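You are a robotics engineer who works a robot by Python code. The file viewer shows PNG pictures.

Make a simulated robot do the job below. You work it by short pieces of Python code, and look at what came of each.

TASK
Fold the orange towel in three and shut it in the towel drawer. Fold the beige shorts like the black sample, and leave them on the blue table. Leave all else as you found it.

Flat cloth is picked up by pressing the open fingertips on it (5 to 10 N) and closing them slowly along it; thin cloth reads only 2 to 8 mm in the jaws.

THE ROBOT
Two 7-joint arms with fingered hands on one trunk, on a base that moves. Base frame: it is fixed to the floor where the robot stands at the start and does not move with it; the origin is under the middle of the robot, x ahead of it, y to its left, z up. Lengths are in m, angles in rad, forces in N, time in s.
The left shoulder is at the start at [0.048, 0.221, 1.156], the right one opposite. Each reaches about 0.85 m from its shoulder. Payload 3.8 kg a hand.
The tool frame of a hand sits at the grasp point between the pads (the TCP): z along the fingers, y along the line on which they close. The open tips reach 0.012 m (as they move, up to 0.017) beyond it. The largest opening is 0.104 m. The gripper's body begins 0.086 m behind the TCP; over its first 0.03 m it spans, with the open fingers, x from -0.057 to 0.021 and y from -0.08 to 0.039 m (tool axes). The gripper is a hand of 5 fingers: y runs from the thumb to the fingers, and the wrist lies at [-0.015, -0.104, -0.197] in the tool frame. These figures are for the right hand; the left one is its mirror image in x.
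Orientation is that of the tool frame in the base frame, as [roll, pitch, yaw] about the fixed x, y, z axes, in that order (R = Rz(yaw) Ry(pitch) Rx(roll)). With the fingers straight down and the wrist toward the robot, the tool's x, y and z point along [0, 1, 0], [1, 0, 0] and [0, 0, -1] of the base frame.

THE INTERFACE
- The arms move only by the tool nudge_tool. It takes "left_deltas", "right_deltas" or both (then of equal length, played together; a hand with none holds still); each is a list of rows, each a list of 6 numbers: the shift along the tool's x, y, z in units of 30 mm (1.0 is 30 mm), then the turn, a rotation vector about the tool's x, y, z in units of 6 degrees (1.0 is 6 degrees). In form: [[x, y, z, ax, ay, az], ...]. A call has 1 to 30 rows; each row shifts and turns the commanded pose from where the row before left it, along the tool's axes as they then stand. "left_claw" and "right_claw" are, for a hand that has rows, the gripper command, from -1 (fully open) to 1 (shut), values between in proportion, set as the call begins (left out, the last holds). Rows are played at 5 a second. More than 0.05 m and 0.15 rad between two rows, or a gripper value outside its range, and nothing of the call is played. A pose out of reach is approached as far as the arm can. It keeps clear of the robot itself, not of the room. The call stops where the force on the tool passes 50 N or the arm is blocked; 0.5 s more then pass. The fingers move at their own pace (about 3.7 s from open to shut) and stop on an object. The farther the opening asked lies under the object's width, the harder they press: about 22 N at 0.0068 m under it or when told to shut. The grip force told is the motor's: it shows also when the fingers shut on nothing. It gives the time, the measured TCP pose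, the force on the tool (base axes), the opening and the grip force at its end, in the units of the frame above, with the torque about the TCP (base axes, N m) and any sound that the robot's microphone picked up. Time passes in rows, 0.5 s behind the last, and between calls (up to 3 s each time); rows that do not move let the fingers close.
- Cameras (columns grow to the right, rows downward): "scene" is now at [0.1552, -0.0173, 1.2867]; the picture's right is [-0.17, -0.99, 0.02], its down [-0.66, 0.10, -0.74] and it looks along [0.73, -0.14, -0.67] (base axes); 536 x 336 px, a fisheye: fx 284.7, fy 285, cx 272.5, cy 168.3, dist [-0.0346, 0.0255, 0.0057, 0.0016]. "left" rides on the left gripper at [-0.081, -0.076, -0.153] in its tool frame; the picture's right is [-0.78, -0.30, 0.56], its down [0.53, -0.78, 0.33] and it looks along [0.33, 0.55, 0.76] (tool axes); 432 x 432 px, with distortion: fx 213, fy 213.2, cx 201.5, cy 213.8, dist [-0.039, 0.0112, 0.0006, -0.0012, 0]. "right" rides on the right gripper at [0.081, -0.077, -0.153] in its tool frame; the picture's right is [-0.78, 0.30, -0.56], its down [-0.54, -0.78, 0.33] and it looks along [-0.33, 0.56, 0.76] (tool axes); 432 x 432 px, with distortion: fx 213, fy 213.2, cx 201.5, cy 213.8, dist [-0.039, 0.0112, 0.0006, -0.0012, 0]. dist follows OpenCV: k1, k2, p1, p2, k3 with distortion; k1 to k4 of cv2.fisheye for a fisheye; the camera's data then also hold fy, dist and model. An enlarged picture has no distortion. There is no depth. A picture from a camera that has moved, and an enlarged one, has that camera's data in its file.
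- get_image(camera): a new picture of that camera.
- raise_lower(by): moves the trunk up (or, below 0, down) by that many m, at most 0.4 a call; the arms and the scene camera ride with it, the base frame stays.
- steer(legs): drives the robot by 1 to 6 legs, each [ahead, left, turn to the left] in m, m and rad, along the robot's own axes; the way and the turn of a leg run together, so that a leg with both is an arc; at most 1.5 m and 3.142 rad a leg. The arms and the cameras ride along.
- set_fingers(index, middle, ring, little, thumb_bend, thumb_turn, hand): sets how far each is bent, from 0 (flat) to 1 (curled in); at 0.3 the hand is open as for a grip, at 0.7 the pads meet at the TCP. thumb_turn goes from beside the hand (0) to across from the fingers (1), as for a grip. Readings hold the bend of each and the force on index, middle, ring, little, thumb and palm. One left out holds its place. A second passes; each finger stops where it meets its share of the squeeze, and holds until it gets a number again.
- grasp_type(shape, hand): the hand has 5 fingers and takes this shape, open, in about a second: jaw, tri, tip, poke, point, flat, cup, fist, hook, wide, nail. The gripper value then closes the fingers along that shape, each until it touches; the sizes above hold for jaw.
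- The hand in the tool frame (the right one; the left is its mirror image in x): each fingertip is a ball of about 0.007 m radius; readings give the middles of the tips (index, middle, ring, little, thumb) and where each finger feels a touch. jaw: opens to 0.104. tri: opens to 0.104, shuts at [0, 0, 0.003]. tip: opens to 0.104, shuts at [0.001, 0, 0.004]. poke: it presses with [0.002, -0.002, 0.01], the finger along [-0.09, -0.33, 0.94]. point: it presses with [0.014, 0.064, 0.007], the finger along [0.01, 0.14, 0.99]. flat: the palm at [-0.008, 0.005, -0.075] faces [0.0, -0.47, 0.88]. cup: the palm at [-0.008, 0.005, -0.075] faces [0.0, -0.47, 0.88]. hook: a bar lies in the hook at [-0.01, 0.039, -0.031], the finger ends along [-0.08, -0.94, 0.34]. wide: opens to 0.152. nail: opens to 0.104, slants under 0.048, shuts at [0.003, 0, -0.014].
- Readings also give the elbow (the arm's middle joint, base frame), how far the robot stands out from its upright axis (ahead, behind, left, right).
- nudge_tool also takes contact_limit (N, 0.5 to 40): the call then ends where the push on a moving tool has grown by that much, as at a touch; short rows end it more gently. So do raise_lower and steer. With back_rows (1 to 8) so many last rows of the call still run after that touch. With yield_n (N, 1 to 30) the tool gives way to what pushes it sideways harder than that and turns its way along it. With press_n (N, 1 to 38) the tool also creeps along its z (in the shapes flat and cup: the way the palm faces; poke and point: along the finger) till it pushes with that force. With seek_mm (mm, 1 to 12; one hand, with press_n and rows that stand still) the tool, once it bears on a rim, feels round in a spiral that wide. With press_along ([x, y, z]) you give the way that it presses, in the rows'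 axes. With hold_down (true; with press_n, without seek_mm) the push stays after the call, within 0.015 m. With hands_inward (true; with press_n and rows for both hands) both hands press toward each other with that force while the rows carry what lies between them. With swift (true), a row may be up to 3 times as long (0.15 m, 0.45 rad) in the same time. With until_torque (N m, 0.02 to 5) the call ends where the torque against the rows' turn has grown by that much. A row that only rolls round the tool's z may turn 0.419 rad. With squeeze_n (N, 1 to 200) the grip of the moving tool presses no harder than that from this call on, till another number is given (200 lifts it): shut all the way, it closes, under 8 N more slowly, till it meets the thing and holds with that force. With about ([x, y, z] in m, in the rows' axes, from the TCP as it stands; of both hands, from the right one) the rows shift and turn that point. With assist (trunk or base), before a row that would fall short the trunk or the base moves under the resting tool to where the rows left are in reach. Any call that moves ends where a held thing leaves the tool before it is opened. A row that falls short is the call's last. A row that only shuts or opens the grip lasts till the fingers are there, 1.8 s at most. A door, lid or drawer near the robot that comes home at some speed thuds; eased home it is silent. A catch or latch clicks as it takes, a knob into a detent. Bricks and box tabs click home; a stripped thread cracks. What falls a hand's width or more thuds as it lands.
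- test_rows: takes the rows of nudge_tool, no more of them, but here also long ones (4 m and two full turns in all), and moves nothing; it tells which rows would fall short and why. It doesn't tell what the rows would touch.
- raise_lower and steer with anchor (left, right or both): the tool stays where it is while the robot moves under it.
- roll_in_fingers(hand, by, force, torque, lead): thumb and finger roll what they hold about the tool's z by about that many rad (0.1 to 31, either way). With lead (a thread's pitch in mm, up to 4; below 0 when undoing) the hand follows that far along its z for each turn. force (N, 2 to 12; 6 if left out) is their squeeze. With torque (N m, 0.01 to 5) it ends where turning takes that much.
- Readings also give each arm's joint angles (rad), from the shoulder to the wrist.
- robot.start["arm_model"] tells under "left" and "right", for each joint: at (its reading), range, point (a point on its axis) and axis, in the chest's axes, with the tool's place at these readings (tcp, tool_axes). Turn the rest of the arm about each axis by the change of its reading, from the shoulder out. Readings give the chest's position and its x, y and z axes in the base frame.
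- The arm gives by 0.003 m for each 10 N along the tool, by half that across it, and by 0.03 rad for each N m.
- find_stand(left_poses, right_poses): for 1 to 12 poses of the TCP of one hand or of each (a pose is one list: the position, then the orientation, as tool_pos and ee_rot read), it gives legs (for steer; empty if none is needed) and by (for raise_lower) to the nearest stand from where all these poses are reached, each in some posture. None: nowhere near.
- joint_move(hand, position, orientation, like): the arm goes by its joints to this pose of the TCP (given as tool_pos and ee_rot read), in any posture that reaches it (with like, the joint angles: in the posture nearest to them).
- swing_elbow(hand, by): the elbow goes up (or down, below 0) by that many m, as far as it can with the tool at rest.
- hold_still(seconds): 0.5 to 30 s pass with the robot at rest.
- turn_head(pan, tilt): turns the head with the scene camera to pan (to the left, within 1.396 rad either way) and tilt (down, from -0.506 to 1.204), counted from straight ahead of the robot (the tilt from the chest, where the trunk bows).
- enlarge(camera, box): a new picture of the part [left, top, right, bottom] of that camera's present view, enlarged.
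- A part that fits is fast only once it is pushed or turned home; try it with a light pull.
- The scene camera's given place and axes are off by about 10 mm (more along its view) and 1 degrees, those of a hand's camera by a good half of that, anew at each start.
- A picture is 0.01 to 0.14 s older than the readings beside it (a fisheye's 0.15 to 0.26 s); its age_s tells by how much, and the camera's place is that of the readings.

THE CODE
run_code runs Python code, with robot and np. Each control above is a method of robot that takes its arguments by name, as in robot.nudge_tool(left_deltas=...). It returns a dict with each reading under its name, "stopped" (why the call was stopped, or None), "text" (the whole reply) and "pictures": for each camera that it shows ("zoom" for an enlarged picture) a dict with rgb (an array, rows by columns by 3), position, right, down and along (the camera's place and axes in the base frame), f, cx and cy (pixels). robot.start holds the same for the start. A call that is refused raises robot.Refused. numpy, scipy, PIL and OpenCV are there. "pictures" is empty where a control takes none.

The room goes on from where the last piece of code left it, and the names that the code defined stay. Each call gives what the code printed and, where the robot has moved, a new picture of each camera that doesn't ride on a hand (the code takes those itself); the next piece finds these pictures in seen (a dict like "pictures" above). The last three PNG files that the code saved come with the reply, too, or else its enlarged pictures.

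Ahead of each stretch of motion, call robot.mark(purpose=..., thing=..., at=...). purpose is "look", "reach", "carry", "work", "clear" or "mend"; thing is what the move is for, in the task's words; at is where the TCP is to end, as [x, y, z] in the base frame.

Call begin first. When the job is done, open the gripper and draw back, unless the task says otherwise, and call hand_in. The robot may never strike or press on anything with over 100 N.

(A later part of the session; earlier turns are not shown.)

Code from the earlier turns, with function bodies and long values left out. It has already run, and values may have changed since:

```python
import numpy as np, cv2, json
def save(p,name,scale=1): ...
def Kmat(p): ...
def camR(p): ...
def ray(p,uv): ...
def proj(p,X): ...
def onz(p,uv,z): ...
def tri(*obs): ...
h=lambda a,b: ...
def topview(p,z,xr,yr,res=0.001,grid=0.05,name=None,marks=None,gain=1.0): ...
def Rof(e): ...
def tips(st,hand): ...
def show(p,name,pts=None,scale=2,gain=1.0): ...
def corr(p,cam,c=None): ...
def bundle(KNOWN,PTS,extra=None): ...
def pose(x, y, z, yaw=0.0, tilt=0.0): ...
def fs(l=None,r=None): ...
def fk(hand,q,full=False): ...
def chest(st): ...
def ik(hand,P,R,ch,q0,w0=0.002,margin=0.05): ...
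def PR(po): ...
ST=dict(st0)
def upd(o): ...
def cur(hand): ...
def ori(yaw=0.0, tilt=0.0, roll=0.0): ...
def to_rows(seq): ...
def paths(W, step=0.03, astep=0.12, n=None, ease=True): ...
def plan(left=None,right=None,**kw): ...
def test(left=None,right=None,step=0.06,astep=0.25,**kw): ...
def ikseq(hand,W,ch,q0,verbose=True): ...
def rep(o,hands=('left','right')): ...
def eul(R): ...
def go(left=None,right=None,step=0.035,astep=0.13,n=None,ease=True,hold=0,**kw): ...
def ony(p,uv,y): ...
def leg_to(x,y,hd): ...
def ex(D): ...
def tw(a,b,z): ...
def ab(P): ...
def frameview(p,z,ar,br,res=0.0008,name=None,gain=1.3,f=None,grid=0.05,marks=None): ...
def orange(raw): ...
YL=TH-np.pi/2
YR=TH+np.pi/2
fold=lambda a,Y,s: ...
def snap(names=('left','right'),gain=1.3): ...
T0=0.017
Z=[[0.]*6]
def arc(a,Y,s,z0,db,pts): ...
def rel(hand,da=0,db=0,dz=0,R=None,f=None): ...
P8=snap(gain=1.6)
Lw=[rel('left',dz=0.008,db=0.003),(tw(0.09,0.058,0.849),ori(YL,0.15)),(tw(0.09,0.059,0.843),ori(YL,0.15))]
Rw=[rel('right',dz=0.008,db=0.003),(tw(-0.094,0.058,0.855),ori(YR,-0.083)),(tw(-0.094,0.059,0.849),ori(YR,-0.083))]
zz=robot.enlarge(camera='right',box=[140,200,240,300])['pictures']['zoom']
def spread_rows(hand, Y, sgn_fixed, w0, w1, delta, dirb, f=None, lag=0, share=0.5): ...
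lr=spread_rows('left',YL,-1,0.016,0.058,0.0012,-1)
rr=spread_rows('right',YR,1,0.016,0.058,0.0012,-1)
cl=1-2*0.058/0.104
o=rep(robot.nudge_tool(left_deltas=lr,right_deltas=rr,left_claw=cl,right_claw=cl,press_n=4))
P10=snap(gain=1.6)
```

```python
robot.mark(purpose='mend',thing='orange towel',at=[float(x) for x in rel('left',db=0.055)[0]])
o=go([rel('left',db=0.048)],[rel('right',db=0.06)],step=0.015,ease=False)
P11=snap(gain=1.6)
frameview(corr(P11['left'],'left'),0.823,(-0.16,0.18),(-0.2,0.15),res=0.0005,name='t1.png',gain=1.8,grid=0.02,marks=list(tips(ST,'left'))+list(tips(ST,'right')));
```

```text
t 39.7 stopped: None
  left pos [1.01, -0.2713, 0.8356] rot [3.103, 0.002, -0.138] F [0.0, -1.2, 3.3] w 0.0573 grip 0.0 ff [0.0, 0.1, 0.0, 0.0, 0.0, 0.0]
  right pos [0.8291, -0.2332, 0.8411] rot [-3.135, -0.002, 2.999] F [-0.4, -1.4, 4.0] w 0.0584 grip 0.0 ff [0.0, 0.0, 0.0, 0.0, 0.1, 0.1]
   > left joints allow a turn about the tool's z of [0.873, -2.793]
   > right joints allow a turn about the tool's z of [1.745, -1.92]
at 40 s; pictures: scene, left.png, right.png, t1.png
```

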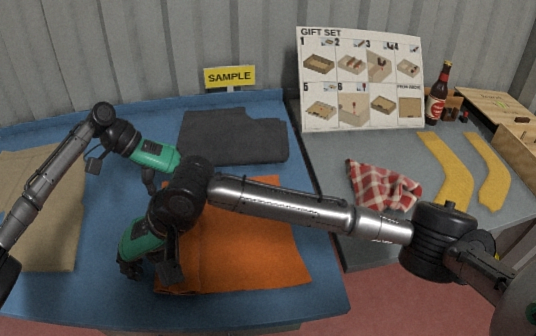

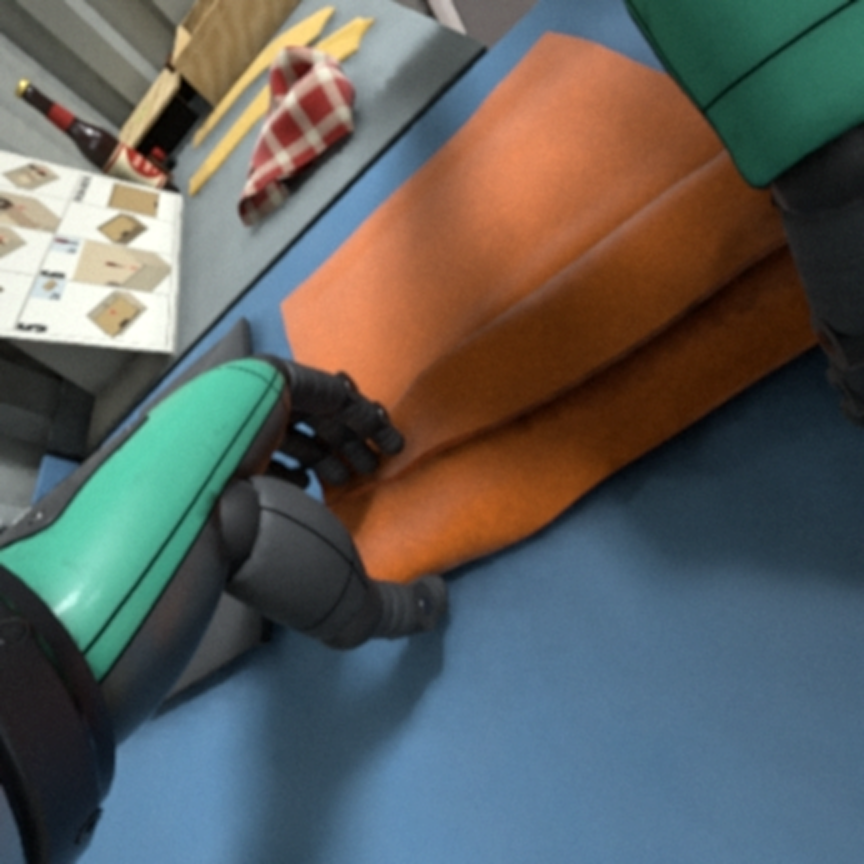

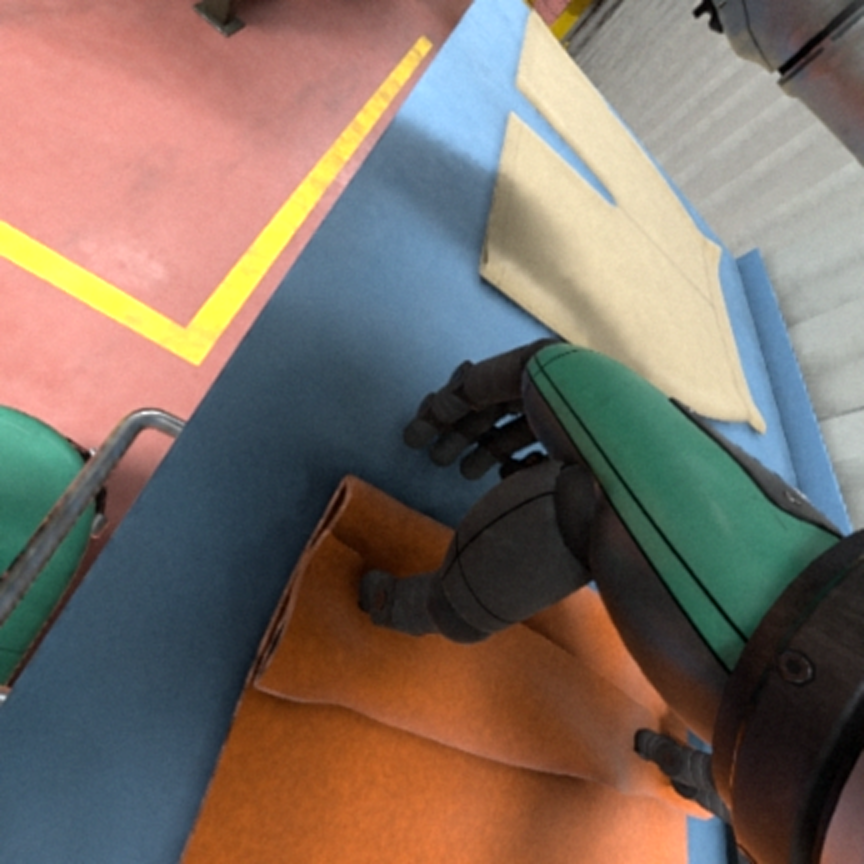

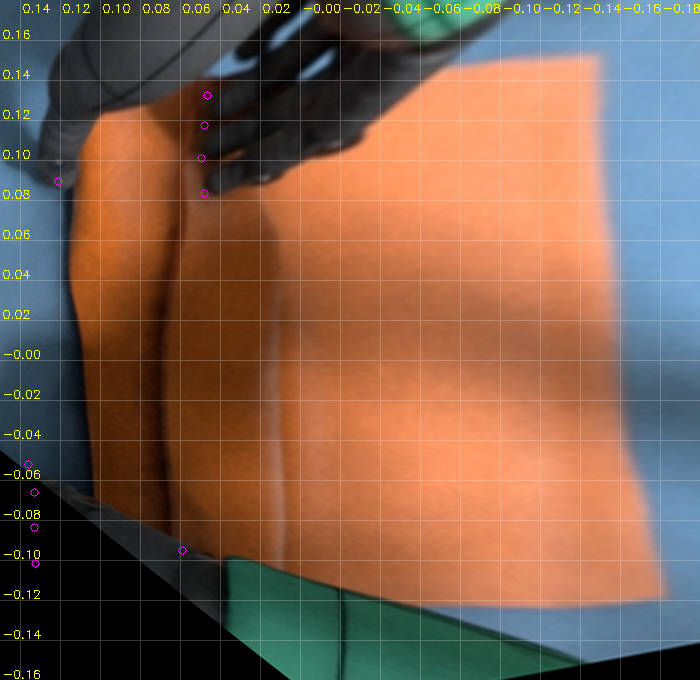

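```python
HT=-0.0845; TO=np.array([0.727,-0.272]); TU=np.array([np.cos(HT),np.sin(HT)]); TV=np.array([-np.sin(HT),np.cos(HT)])
def tb(a,b,z): return np.r_[TO+a*TU+b*TV,z]
def tab(P): P=np.array(P)[...,:2]-TO; return np.stack([P@TU,P@TV],-1)
gL=tw(0.098,-0.019,0.832); gR=tw(-0.090,-0.044,0.838)
mid=(gL+gR)/2; half=np.linalg.norm((gL-gR)[:2])/2; phi0=np.arctan2(*(gL-gR)[1::-1])
print(tab(gL),tab(gR),half,phi0)
def pair(c,phi,z,lean=0.0,dzr=0.005,half=half):
    # phi: heading of the line from the right hand to the left hand; lean>0: crest leans to the side the left fingers are on
    e=np.array([np.cos(phi),np.sin(phi),0]); c=np.array([c[0],c[1],z])
    return (c+half*e,ori(phi-np.pi/2,T0-lean)),(c-half*e+[0,0,dzr],ori(phi+np.pi/2,T0+lean))
PH=HT+np.pi/2
for b0,a0 in ((-0.06,0.2),(-0.06,0.25),(-0.1,0.25)):
    seq=[pair(mid,phi0,0.86),pair(mid,phi0,0.832),pair(tb(0.2,-0.02,0),phi0,1.0),pair(tb(0.2,-0.03,0),phi0,1.10),pair(tb(a0,b0,0),PH,1.10),pair(tb(a0-0.14,b0,0),PH,0.95),pair(tb(a0-0.03,b0,0),PH,0.85,0.45)]
    for k in (4,5,7):
        print(b0,a0,k,test([s_[0] for s_ in seq[:k]],[s_[1] for s_ in seq[:k]],step=0.07,astep=0.3))
ch=chest(ST)
ikseq('left',[s_[0] for s_ in seq],ch,ST['left_joint angles']); ikseq('right',[s_[1] for s_ in seq],ch,ST['right_joint angles']);
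```

```text
[ 0.284  -0.0795] [ 0.0949 -0.0936] 0.09482747492156482 -0.009796899744974807
-0.06 0.2 4 every row is in reach
-0.06 0.2 5 every row is in reach
-0.06 0.2 7 left hand would fall short: row 15, 16 (row 15: joint 4 at its end (1 is at the shoulder); short by 0.075 m and 0.0 rad; another posture of the arm reaches the last pose; with assist the robot looks for a place from which the rows are in reach)
right hand would fall short: row 18 (row 18: joint 5, 6 at its end (1 is at the shoulder); short by 0.021 m and 0.052 rad; no clear posture reaches the last pose from here; it does with the base 0.1 m ahead and 0.0 to the left; it does with the tool turned by [-0.035, -0.524, 0.0] rad about the base axes; with assist the robot looks for a place from which the rows are in reach)
-0.06 0.25 4 every row is in reach
-0.06 0.25 5 right hand would fall short: row 12, 13 (row 12: joint 5, 6 at its end (1 is at the shoulder); short by 0.01 m and 0.052 rad; no clear posture reaches the last pose from here; it does with the base 0.1 m ahead and 0.0 to the left; it does with the tool turned by [-0.035, -0.524, 0.0] rad about the base axes; with assist the robot looks for a place from which the rows are in reach)
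-0.06 0.25 7 right hand would fall short: row 12, 13, 17, 18 (row 12: joint 5, 6 at its end (1 is at the shoulder); short by 0.021 m and 0.227 rad; no clear posture reaches the last pose from here; it does with the base 0.1 m ahead and 0.0 to the left and the trunk moved by -0.15; it does with the tool turned by [-0.035, -0.524, 0.0] rad about the base axes; with assist the robot looks for a place from which the rows are in reach)
-0.1 0.25 4 every row is in reach
-0.1 0.25 5 right hand would fall short: row 12, 13 (row 12: joint 5, 6 at its end (1 is at the shoulder); short by 0.009 m and 0.035 rad; no clear posture reaches the last pose from here; it does with the base 0.1 m ahead and 0.0 to the left; it does with the tool turned by [-0.017, -0.262, 0.0] rad about the base axes; with assist the robot looks for a place from which the rows are in reach)
-0.1 0.25 7 right hand would fall short: row 12, 13, 17, 18 (row 12: joint 5, 6 at its end (1 is at the shoulder); short by 0.021 m and 0.192 rad; no clear posture reaches the last pose from here; it does with the base 0.1 m ahead and 0.0 to the left; it does with the tool turned by [-0.035, -0.524, 0.0] rad about the base axes; with assist the robot looks for a place from which the rows are in reach)
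   left [ 1.   -0.38  0.86] q [ 1.12  0.36 -0.92  1.24  1.42 -1.31 -0.88] err 0.000 elbow [ 0.76 -0.07  1.02] wr [ 1.02 -0.27  1.06]
   left [ 1.   -0.38  0.83] q [ 1.09  0.35 -0.93  1.2   1.41 -1.27 -0.93] err 0.000 elbow [ 0.75 -0.07  1.01] wr [ 1.02 -0.27  1.03]
   left [ 1.02 -0.31  1.  ] q [ 1.33  0.46 -0.81  1.28  1.56 -1.56 -0.83] err 0.000 elbow [ 0.78 -0.04  1.08] wr [ 1.04 -0.2   1.2 ]
   left [ 1.02 -0.32  1.1 ] q [ 1.54  0.38 -0.78  1.16  1.6  -1.69 -0.75] err 0.000 elbow [ 0.79 -0.06  1.13] wr [ 1.03 -0.21  1.3 ]
   left [ 0.98 -0.3   1.1 ] q [ 1.35  0.46 -0.74  1.88  0.75 -1.94  0.86] err 0.000 elbow [ 0.78 -0.04  1.08] wr [ 0.87 -0.27  1.3 ]
   left [ 0.84 -0.29  0.95] q [ 0.92  0.71 -0.9   2.46  0.57 -1.9   1.19] err 0.004 elbow [0.7  0.03 1.  ] wr [ 0.73 -0.27  1.15]
   left [ 0.95 -0.3   0.85] q [ 0.99  0.48 -0.89  1.67  0.79 -1.73  0.83] err 0.000 elbow [ 0.73 -0.03  0.99] wr [ 0.93 -0.28  1.07]
   right [ 0.81 -0.37  0.86] q [ 0.98  0.7  -1.08  2.03  1.39 -1.19 -0.52] err 0.000 elbow [ 0.65 -0.75  1.01] wr [ 0.83 -0.48  1.06]
   right [ 0.81 -0.37  0.84] q [ 0.94  0.7  -1.11  2.    1.36 -1.15 -0.56] err 0.000 elbow [ 0.64 -0.75  1.  ] wr [ 0.83 -0.48  1.03]
   right [ 0.83 -0.31  1.  ] q [ 1.29  0.43 -1.02  1.92  1.51 -1.4  -0.28] err 0.000 elbow [ 0.72 -0.69  1.06] wr [ 0.84 -0.42  1.2 ]
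   right [ 0.83 -0.32  1.1 ] q [ 1.48  0.37 -0.9   1.84  1.67 -1.54 -0.21] err 0.000 elbow [ 0.74 -0.68  1.11] wr [ 0.84 -0.43  1.3 ]
   right [ 0.96 -0.49  1.1 ] q [ 2.32  0.09 -2.41  0.88  2.81 -1.96 -2.61] err 0.027 elbow [ 0.72 -0.6   1.31] wr [ 1.03 -0.49  1.3 ]
   right [ 0.82 -0.48  0.96] q [ 2.38  0.26 -2.48  1.64  2.8  -1.47 -2.48] err 0.000 elbow [ 0.71 -0.65  1.32] wr [ 0.93 -0.47  1.15]
   right [ 0.93 -0.48  0.86] q [ 1.73 -0.01 -2.5   0.62  2.81 -1.96 -2.73] err 0.045 elbow [ 0.77 -0.57  1.14] wr [ 1.06 -0.49  1.02]
at 40 s; pictures: scene
```

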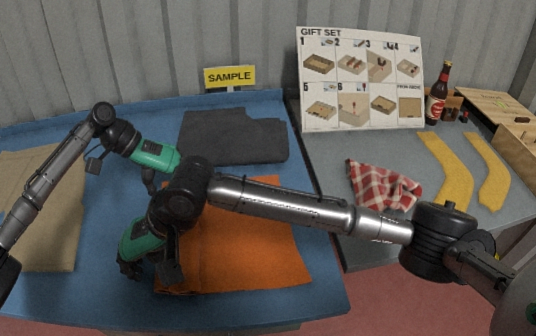

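```python
def pair2(c,phi,z,leanL=0.0,leanR=None,dzr=0.004,half=half):
    # right hand is the far one; phi: heading from the left hand to the right hand; lean>0: crest leans to the short flap's side
    leanR=leanL if leanR is None else leanR
    e=np.array([np.cos(phi),np.sin(phi),0]); c=np.array([c[0],c[1],z])
    return (c-half*e,ori(phi-np.pi/2,T0-leanL)),(c+half*e+[0,0,dzr],ori(phi+np.pi/2,T0+leanR))
PH=HT-np.pi/2
ch=chest(ST)
for b0,a0 in ((-0.06,0.06),(-0.03,0.06),(-0.03,0.10)):
    pre=((tw(-0.05,0.1,0.88),ori(YL)),(tw(0.02,-0.08,0.88),ori(YR)))
    seq=[pre,pair2(mid,phi0,0.832),pair2(tb(0.18,-0.02,0),phi0,1.0,0.1),pair2(tb(0.16,-0.02,0),phi0-0.3,1.10,0.2),pair2(tb(a0+0.03,b0,0),PH,1.10,0.4),pair2(tb(a0+0.145,b0,0),PH,0.95,0.4),pair2(tb(a0+0.035,b0,0),PH,0.85,0.45)]
    for k in (7,):
        print(b0,a0,k,test([s_[0] for s_ in seq[:k]],[s_[1] for s_ in seq[:k]],step=0.07,astep=0.3))
ikseq('left',[s_[0] for s_ in seq],ch,ST['left_joint angles']); ikseq('right',[s_[1] for s_ in seq],ch,ST['right_joint angles']);
```

```text
-0.06 0.06 7 right hand would fall short: row 14, 15, 16 (row 14: joint 4 at its end (1 is at the shoulder); short by 0.034 m and 0.244 rad; another posture of the arm reaches the last pose; with assist the robot looks for a place from which the rows are in reach)
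-0.03 0.06 7 right hand would fall short: row 14, 15 (row 14: joint 4 at its end (1 is at the shoulder); short by 0.02 m and 0.14 rad; another posture of the arm reaches the last pose; with assist the robot looks for a place from which the rows are in reach)
-0.03 0.1 7 every row is in reach
   left [ 0.87 -0.24  0.88] q [ 0.84  0.95 -0.77  1.93  1.65 -1.35 -0.9 ] err 0.000 elbow [0.66 0.08 1.03] wr [ 0.9  -0.14  1.08]
   left [ 0.81 -0.37  0.83] q [ 0.76  0.67 -0.95  2.06  1.19 -1.2  -0.45] err 0.000 elbow [0.68 0.02 0.97] wr [ 0.83 -0.27  1.03]
   left [ 0.81 -0.31  1.  ] q [ 1.06  0.77 -0.72  2.21  1.56 -1.57 -0.26] err 0.000 elbow [0.71 0.04 1.04] wr [ 0.83 -0.22  1.21]
   left [ 0.79 -0.28  1.1 ] q [ 1.34  0.66 -0.66  2.07  1.86 -1.88 -0.38] err 0.000 elbow [0.75 0.02 1.09] wr [ 0.83 -0.22  1.31]
   left [ 0.86 -0.22  1.1 ] q [ 2.    0.8  -1.44  1.84  2.12 -1.96 -1.98] err 0.000 elbow [0.73 0.04 1.23] wr [ 0.88 -0.24  1.32]
   left [ 0.98 -0.23  0.95] q [ 1.77  0.62 -1.63  1.45  1.83 -1.74 -2.3 ] err 0.000 elbow [ 0.77 -0.    1.17] wr [ 1.   -0.24  1.17]
   left [ 0.87 -0.22  0.85] q [ 1.63  0.86 -1.73  1.97  1.63 -1.49 -2.05] err 0.000 elbow [0.73 0.06 1.14] wr [ 0.88 -0.23  1.07]
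   right [ 0.92 -0.42  0.88] q [ 1.06  0.63 -0.97  1.71  1.47 -1.27 -0.66] err 0.000 elbow [ 0.67 -0.74  1.02] wr [ 0.92 -0.53  1.08]
   right [ 1.   -0.38  0.84] q [ 1.18  0.25 -1.01  1.06  1.5  -1.29 -1.06] err 0.000 elbow [ 0.73 -0.64  1.03] wr [ 1.02 -0.48  1.03]
   right [ 1.   -0.31  1.  ] q [ 1.4   0.15 -0.93  1.11  1.58 -1.41 -0.82] err 0.000 elbow [ 0.76 -0.61  1.09] wr [ 1.01 -0.44  1.19]
   right [ 0.98 -0.33  1.1 ] q [ 1.42  0.34 -0.82  1.49  1.5  -1.36 -0.34] err 0.000 elbow [ 0.74 -0.67  1.1 ] wr [ 0.95 -0.48  1.27]
   right [ 0.85 -0.41  1.1 ] q [ 1.73  0.57 -1.26  2.44  0.74 -1.96  1.56] err 0.000 elbow [ 0.72 -0.73  1.17] wr [ 0.67 -0.41  1.24]
   right [ 0.96 -0.42  0.95] q [ 1.51  0.63 -1.59  2.13  0.31 -1.51  1.57] err 0.000 elbow [ 0.71 -0.74  1.11] wr [ 0.78 -0.42  1.09]
   right [ 0.85 -0.41  0.85] q [ 1.3   0.6  -1.87  2.31 -0.12 -1.72  1.81] err 0.000 elbow [ 0.69 -0.73  1.05] wr [ 0.67 -0.41  0.98]
at 40 s; pictures: scene
```

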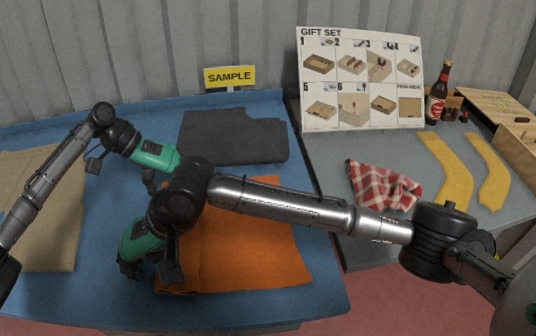

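```python
YL2=phi0-np.pi/2; YR2=phi0+np.pi/2
gN=tw(-0.090,-0.044,0.0); gF=tw(0.098,-0.021,0.0)
zz_=lambda p,z: np.r_[p[:2],z]
Lw=[rel('left',dz=0.02),(tw(0.07,0.088,0.872),ori(YL)),(tw(-0.01,0.07,0.875),ori(YL)),(tw(-0.08,0.0,0.868),ori(YL2,T0)),(zz_(gN,0.841),ori(YL2,T0))]
Rw=[rel('right',dz=0.02,db=-0.005),(tw(-0.08,-0.01,0.875),ori(YR)),(tw(0.0,-0.07,0.875),ori(YR)),(tw(0.088,-0.04,0.868),ori(YR2,T0)),(zz_(gF,0.844),ori(YR2,T0))]
print(test(Lw,Rw,step=0.03))
robot.mark(purpose='reach',thing='orange towel',at=[float(x) for x in zz_(gF,0.835)])
o=go(Lw,Rw,step=0.03,left_claw=0.19,right_claw=0.19)
P12=snap(gain=1.6)
frameview(corr(P12['right'],'right'),0.821,(-0.16,0.18),(-0.2,0.15),res=0.0005,name='t1.png',gain=1.8,grid=0.02,marks=list(tips(ST,'left'))+list(tips(ST,'right')));
```

```text
every row is in reach
t 43.0 stopped: None
  left pos [0.813, -0.3721, 0.8396] rot [3.131, 0.004, -0.009] F [0.1, -0.3, 0.1] w 0.0412 grip 0.1 ff [0.0, 0.0, 0.0, 0.0, 0.0, 0.0]
  right pos [1.0038, -0.3762, 0.8411] rot [3.119, 0.003, 3.135] F [-0.1, -0.6, 0.0] w 0.0426 grip 0.1 ff [0.0, 0.1, 0.1, 0.0, 0.0, 0.0]
   > left joints allow a turn about the tool's z of [2.967, -1.745]
   > right joints allow a turn about the tool's z of [3.316, -0.524]
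at 43 s; pictures: scene, left.png, right.png, t1.png
```

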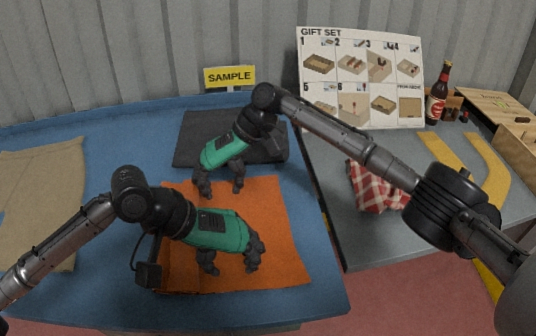

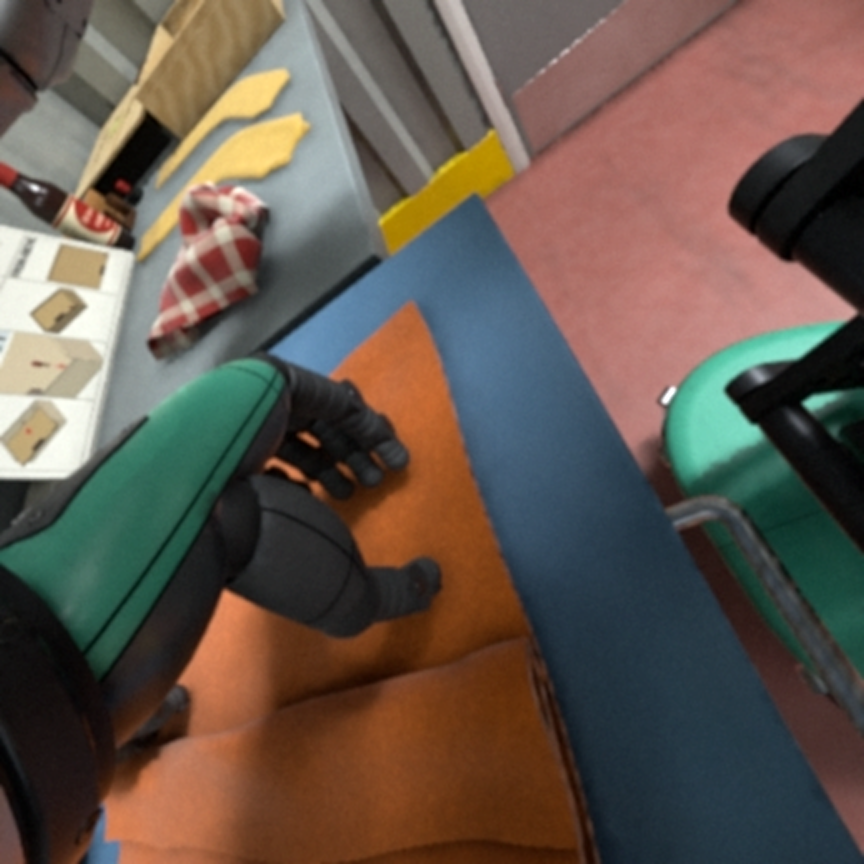

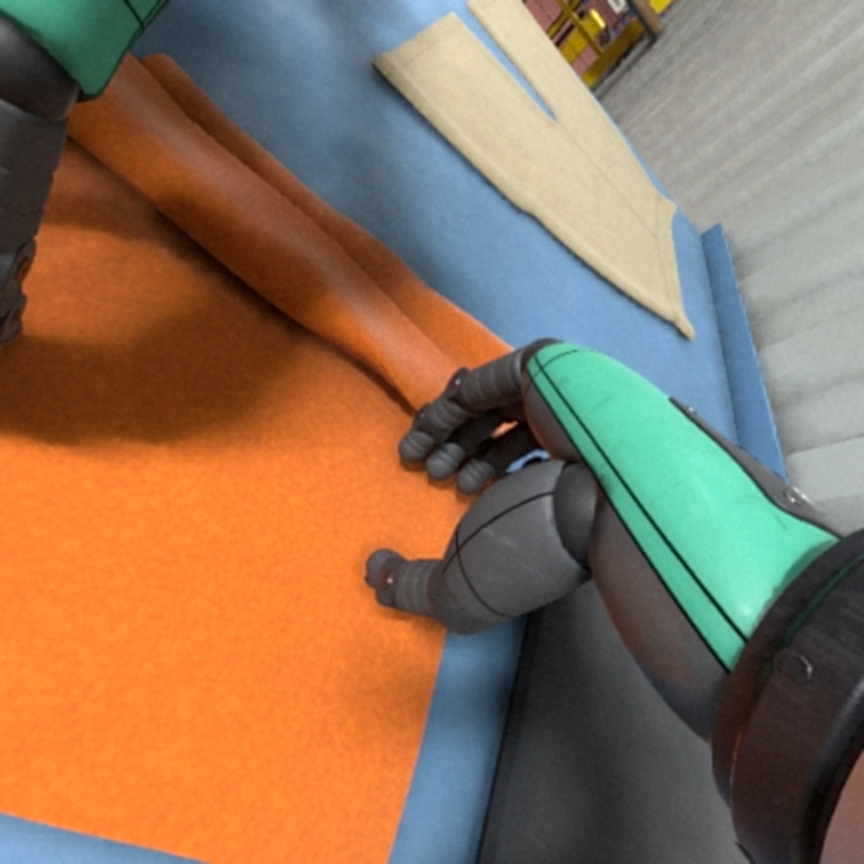

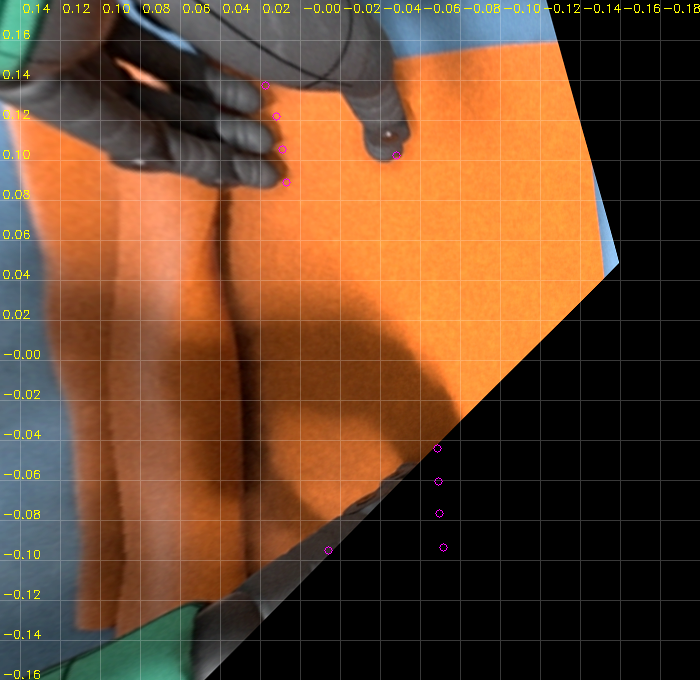

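```python
robot.mark(purpose='work',thing='orange towel',at=[float(x) for x in zz_(gF,0.835)])
o=rep(robot.nudge_tool(left_deltas=Z*6,right_deltas=Z*6,press_n=7))
o=rep(robot.nudge_tool(left_deltas=Z*9,right_deltas=Z*9,left_claw=1,right_claw=1,press_n=7))
P13=snap(gain=1.6)
print(tab(tips(ST,'left')),tab(tips(ST,'right')),tips(ST,'left')[:,2],tips(ST,'right')[:,2])
```

```text
t 44.3 stopped: None
  left pos [0.8133, -0.3731, 0.8323] rot [3.129, -0.002, -0.009] F [0.2, 0.6, 7.6] w 0.0422 grip 0.1 ff [0.0, 0.0, 0.0, 0.1, 0.1, 0.0]
  right pos [1.0032, -0.3758, 0.8378] rot [3.123, 0.007, 3.134] F [0.1, -0.9, 8.1] w 0.0412 grip 0.1 ff [0.1, 0.1, 0.1, 0.0, 0.0, 0.0]
   > left_mean force [0.16, 0.25, 3.34]
   > right_mean force [0.38, -0.76, 4.57]
   > left joints allow a turn about the tool's z of [2.967, -2.094]
   > right joints allow a turn about the tool's z of [3.142, -0.524]
t 48.7 stopped: None
  left pos [0.814, -0.3733, 0.8332] rot [3.126, -0.001, -0.01] F [1.2, -0.9, 6.2] w 0.0 grip 22.6 ff [0.0, 0.1, 0.1, 0.1, 0.0, 0.1]
  right pos [1.0029, -0.3759, 0.838] rot [3.117, 0.007, 3.134] F [-0.3, 0.6, 7.3] w 0.0 grip 21.6 ff [0.0, 0.0, 0.0, 0.0, 0.0, 0.0]
   > left_mean force [1.16, -0.39, 6.79]
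   > right_mean force [-0.89, 0.1, 7.03]
   > left joints allow a turn about the tool's z of [2.967, -2.094]
   > right joints allow a turn about the tool's z of [3.316, -0.524]
[[ 0.0886 -0.0992]
 [ 0.1063 -0.0962]
 [ 0.1235 -0.0913]
 [ 0.1381 -0.0929]
 [ 0.0941 -0.0837]] [[ 0.2762 -0.0758]
 [ 0.2934 -0.0776]
 [ 0.3119 -0.0781]
 [ 0.3266 -0.0755]
 [ 0.2828 -0.093 ]] [0.8281 0.8284 0.8319 0.8451 0.8287] [0.8333 0.8327 0.8366 0.8502 0.8338]
at 49 s; pictures: scene, left.png, right.png
```

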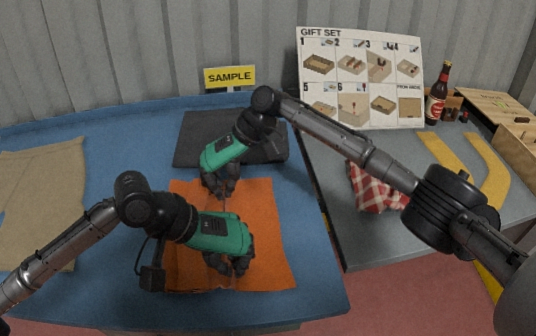

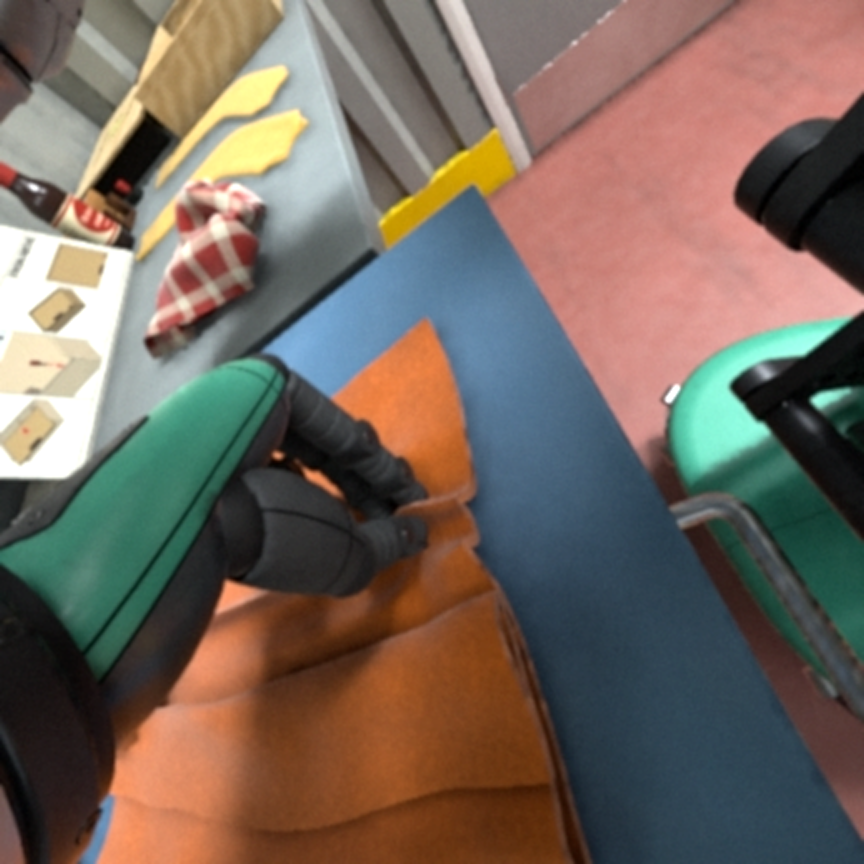

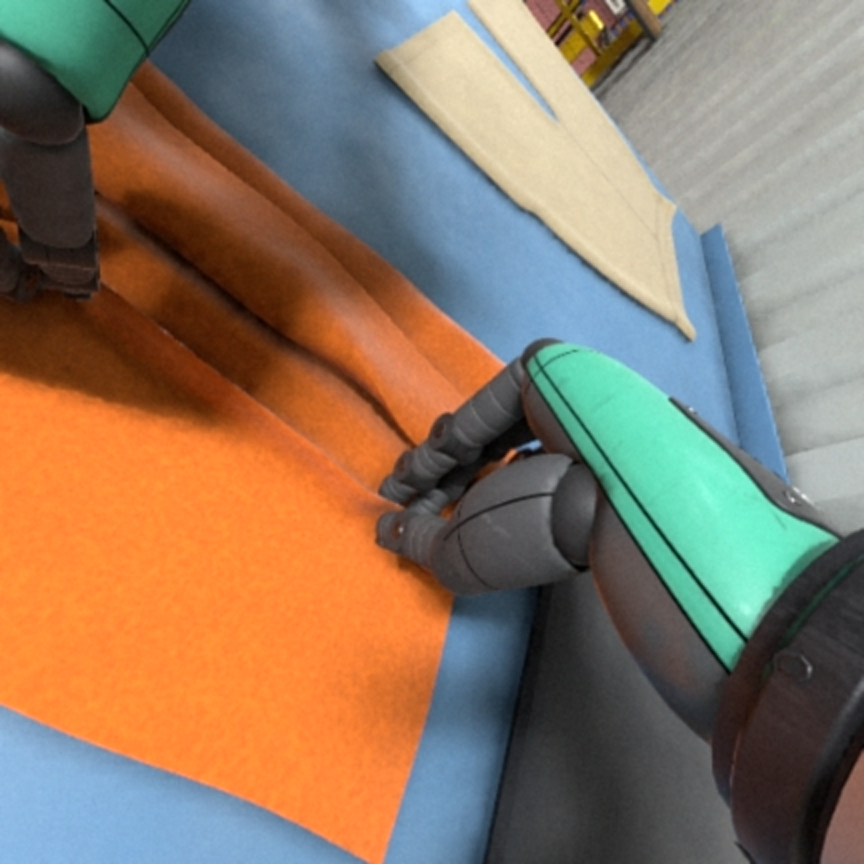

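```python
pL,_=cur('left'); pR,_=cur('right'); mid=(pL+pR)/2; half=np.linalg.norm((pL-pR)[:2])/2; phi0=np.arctan2(*(pR-pL)[1::-1]); print(tab(mid),half,phi0)
def pair2(c,phi,z,leanL=0.0,leanR=None,dzr=0.005,hf=None):
    hf=hf or half
    leanR=leanL if leanR is None else leanR
    e=np.array([np.cos(phi),np.sin(phi),0]); c=np.array([c[0],c[1],z])
    return (c-hf*e,ori(phi-np.pi/2,T0-leanL)),(c+hf*e+[0,0,dzr],ori(phi+np.pi/2,T0+leanR))
def go2(seq,**kw): return go([s_[0] for s_ in seq],[s_[1] for s_ in seq],**kw)
def test2(seq,**kw): return test([s_[0] for s_ in seq],[s_[1] for s_ in seq],**kw)
seq=[pair2(tb(0.189,-0.075,0),phi0,0.90)]
o=go2(seq,step=0.02)
P14=snap(gain=1.6)
```

```text
[ 0.1895 -0.0869] 0.09445894610887842 -0.013763027173807037
t 50.4 stopped: None
  left pos [0.8144, -0.3608, 0.8965] rot [3.13, 0.002, -0.011] F [1.4, -0.1, -0.5] w 0.0 grip 21.9 ff [0.0, 0.0, 0.0, 0.1, 0.0, 0.0]
  right pos [1.0044, -0.3644, 0.9013] rot [3.128, -0.007, 3.124] F [-1.4, -0.2, -0.5] w 0.0 grip 21.9 ff [0.0, 0.0, 0.0, 0.0, 0.0, 0.0]
   > left joints allow a turn about the tool's z of [2.967, -1.571]
   > right joints allow a turn about the tool's z of [3.316, -0.524]
at 52 s; pictures: scene, left.png, right.png
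```

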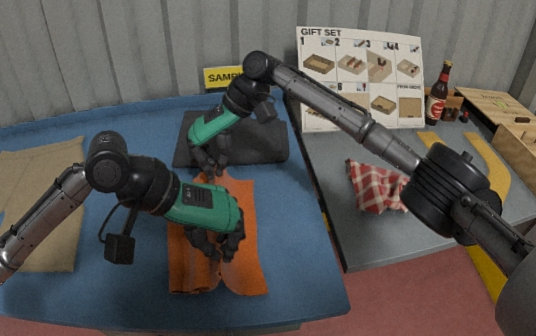

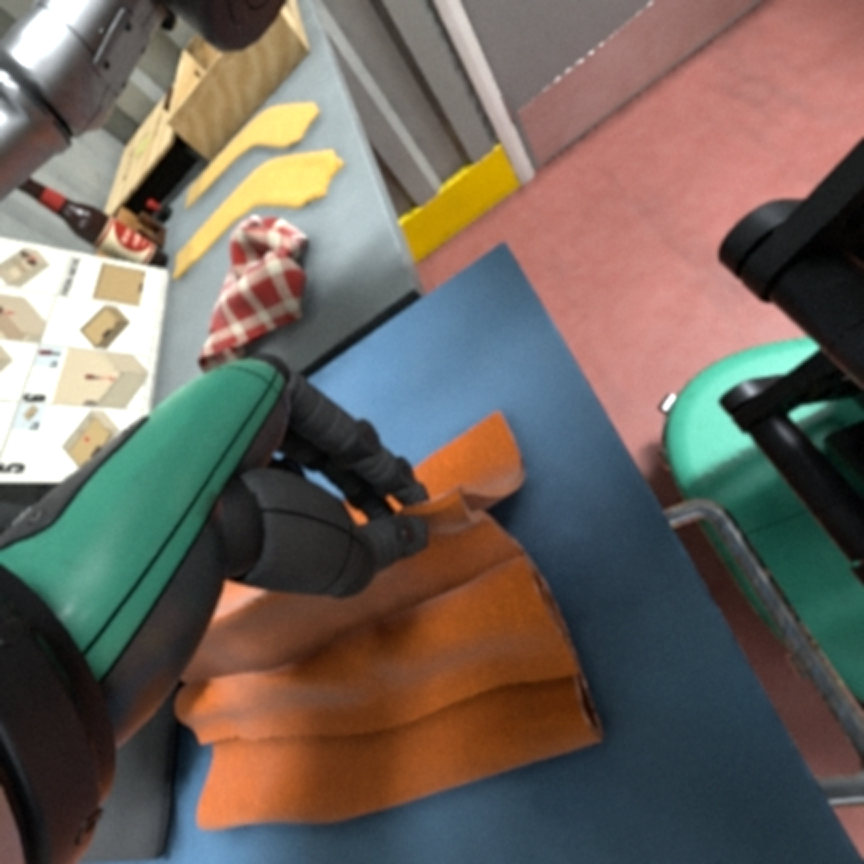

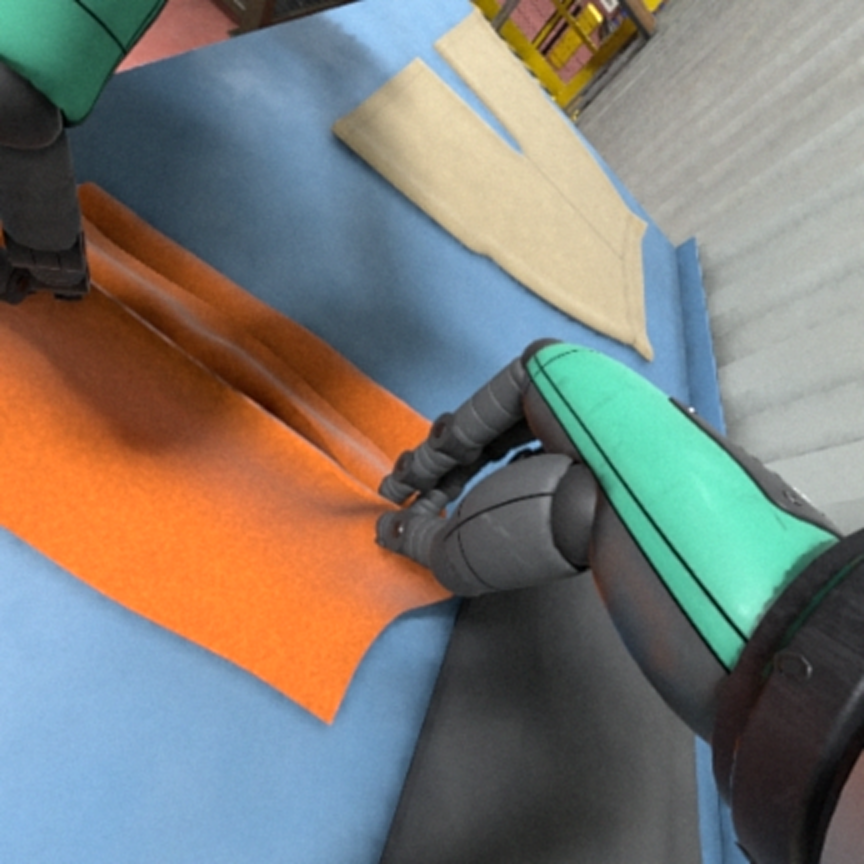

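```python
half=half-0.001
PH=HT-np.pi/2; B0=-0.02
up=[pair2(tb(0.185,-0.045,0),phi0,1.0,0.05),pair2(tb(0.18,-0.03,0),phi0-0.15,1.10,0.1),pair2(tb(0.15,B0,0),phi0-0.9,1.115,0.25,0.15),pair2(tb(0.115,B0,0),PH,1.115,0.35,0.12)]
dn=[pair2(tb(0.245,B0,0),PH,0.955,0.35,0.25),pair2(tb(0.13,B0,0),PH,0.85,0.45)]
t=test2(up+dn,step=0.04,astep=0.15); print(t)
if t.startswith('every'):
    robot.mark(purpose='work',thing='orange towel',at=[float(x) for x in up[-1][1][0]])
    o=go2(up,step=0.025,astep=0.11)
    P15=snap(gain=1.4)
```

```text
every row is in reach
t 60.5 stopped: None
  left pos [0.8483, -0.2088, 1.1145] rot [-2.815, -0.001, -1.657] F [-0.8, -3.9, -0.3] w 0.0 grip 21.5 ff [0.0, 0.0, 0.0, 0.0, 0.0, 0.0]
  right pos [0.8318, -0.3957, 1.1194] rot [3.0, -0.003, 1.487] F [0.9, 3.7, -0.4] w 0.0 grip 22.4 ff [0.0, 0.0, 0.0, 0.1, 0.0, 0.1]
   > left joints allow a turn about the tool's z of [1.047, -2.443]
   > right joints allow a turn about the tool's z of [2.094, -4.189]
at 62 s; pictures: scene, left.png, right.png
```

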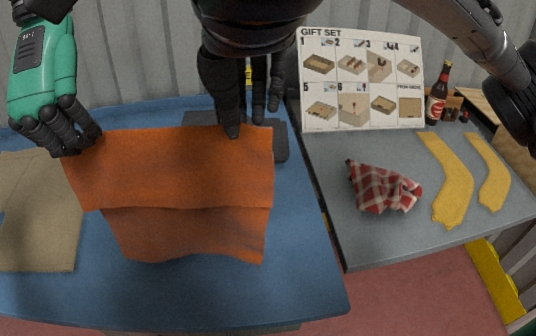

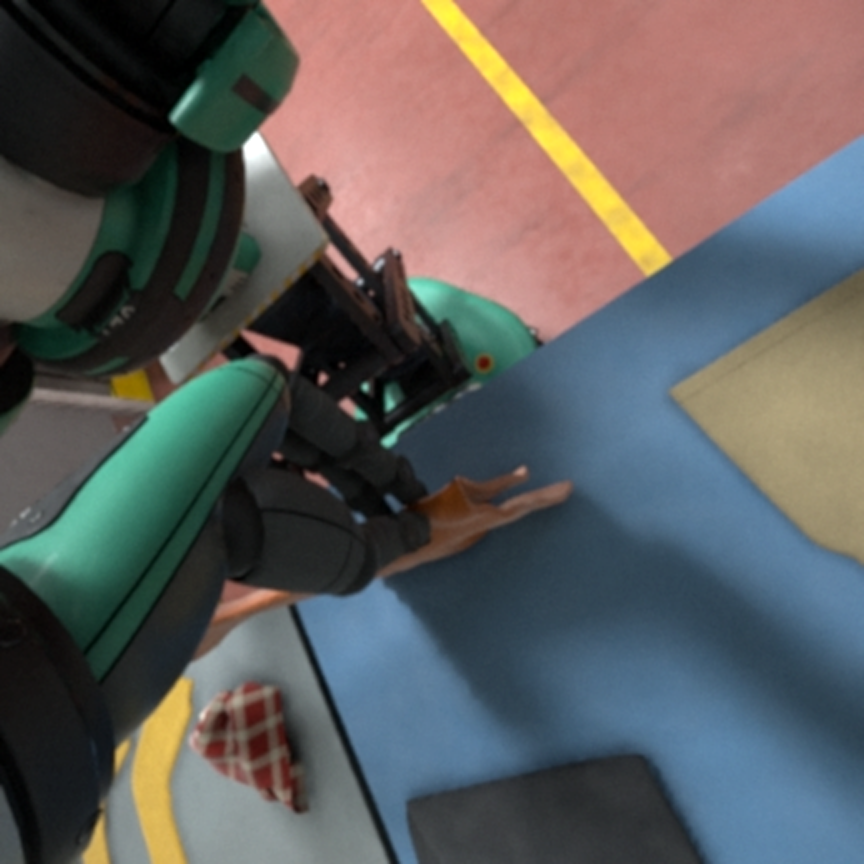

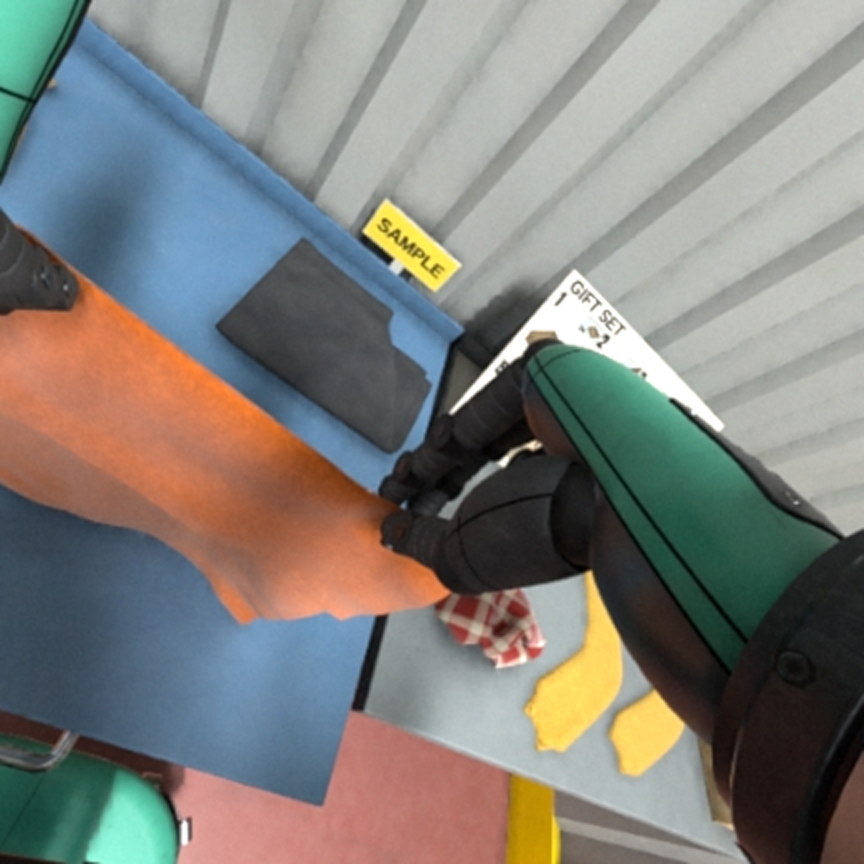

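```python
zh=robot.enlarge(camera='scene',box=[50,100,300,300])['pictures']['zoom']; zhc=corr(zh,'scene')
def fv(a0):
    return lambda u,v,z: tb(a0,v,u)
frameview(zhc,0,(0.78,1.16),(-0.22,0.18),res=0.0005,name='t0.png',f=fv(0.108),grid=0.02,gain=1.6,marks=list(tips(ST,'left'))+list(tips(ST,'right')))
show(zh,'a.png',gain=1.5)
print(tab(tips(ST,'left')),tab(tips(ST,'right')),tips(ST,'left')[:,2],tips(ST,'right')[:,2])
```

```text
[[0.1124 0.0804]
 [0.1155 0.062 ]
 [0.1161 0.0448]
 [0.1091 0.0304]
 [0.1253 0.076 ]] [[ 0.1204 -0.1072]
 [ 0.118  -0.1247]
 [ 0.115  -0.1427]
 [ 0.1149 -0.1576]
 [ 0.1039 -0.1163]] [1.1088 1.1098 1.1134 1.1249 1.115 ] [1.1154 1.1155 1.1177 1.1313 1.1151]
at 62 s; pictures: t0.png, a.png
```

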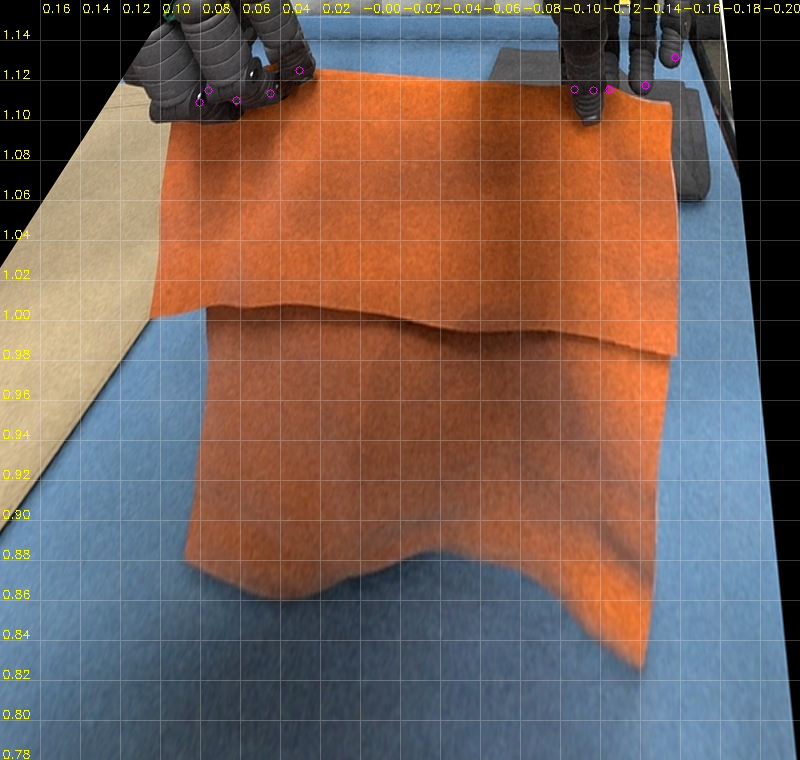

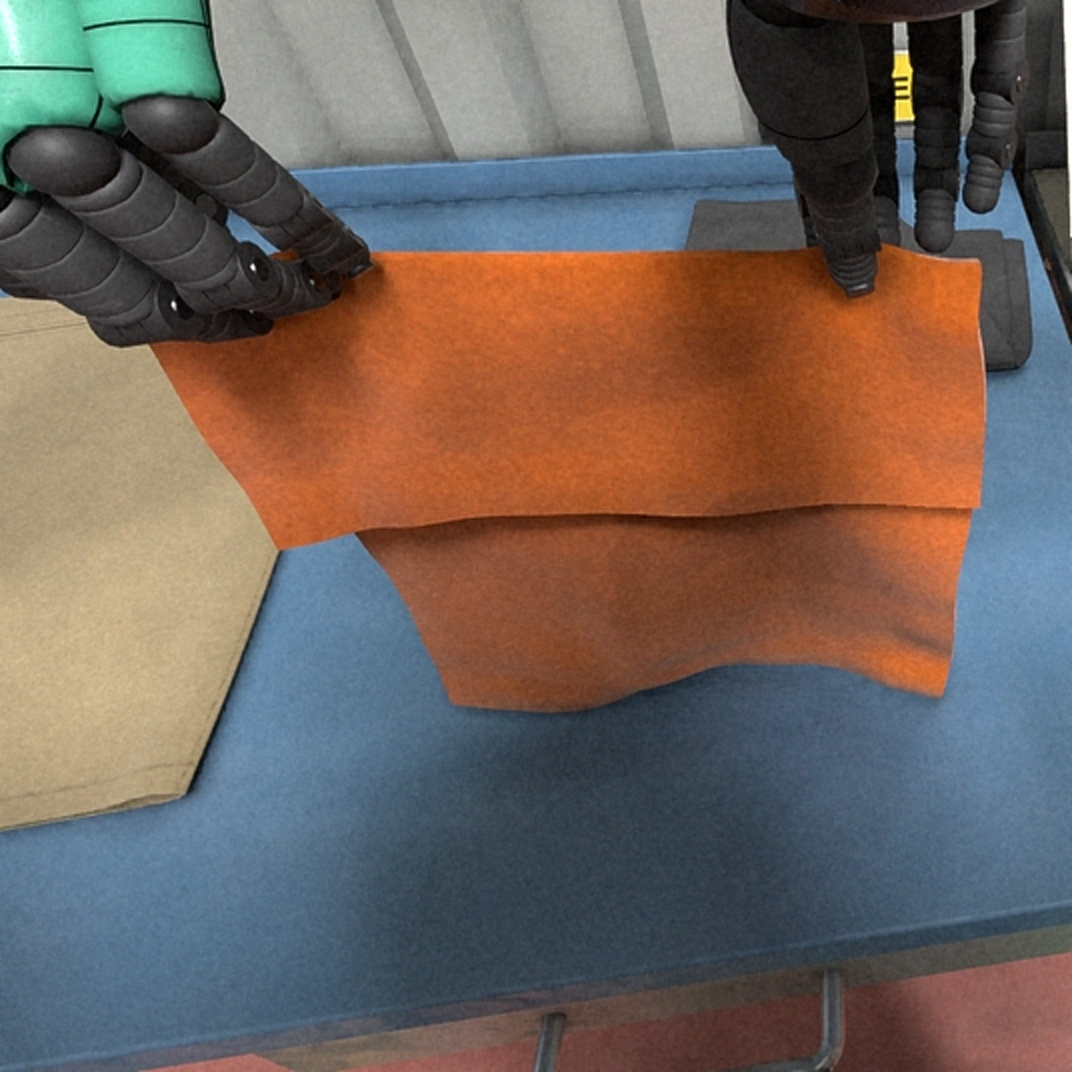

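```python
za_=robot.enlarge(camera='left',box=[190,205,300,315])['pictures']['zoom']; show(za_,'a.png',gain=1.8)
zb_=robot.enlarge(camera='right',box=[60,230,200,340])['pictures']['zoom']; show(zb_,'b.png',gain=1.3)
X,r_=tri((zhc,h(452,703)),(corr(P15['left'],'left'),h(572,486))); print(tab(X),X[2],r_)
X,r_=tri((zhc,h(944,696)),(corr(P15['right'],'right'),h(243,624))); print(tab(X),X[2],r_)
X,r_=tri((zhc,h(282,548)),(corr(P15['left'],'left'),h(526,469))); print(tab(X),X[2],r_)
X,r_=tri((zhc,h(979,507)),(corr(P15['right'],'right'),h(340,617))); print(tab(X),X[2],r_)
```

```text
[0.1421 0.1148] 0.8268686567801892 [0.0017 0.0017]
[ 0.1083 -0.1431] 0.8261996446896852 [0.0006 0.0006]
[0.1177 0.1109] 0.991906352849687 [0.0013 0.0013]
[ 0.0997 -0.157 ] 0.9936900181246159 [0.0009 0.0009]
at 62 s; pictures: a.png, b.png
```

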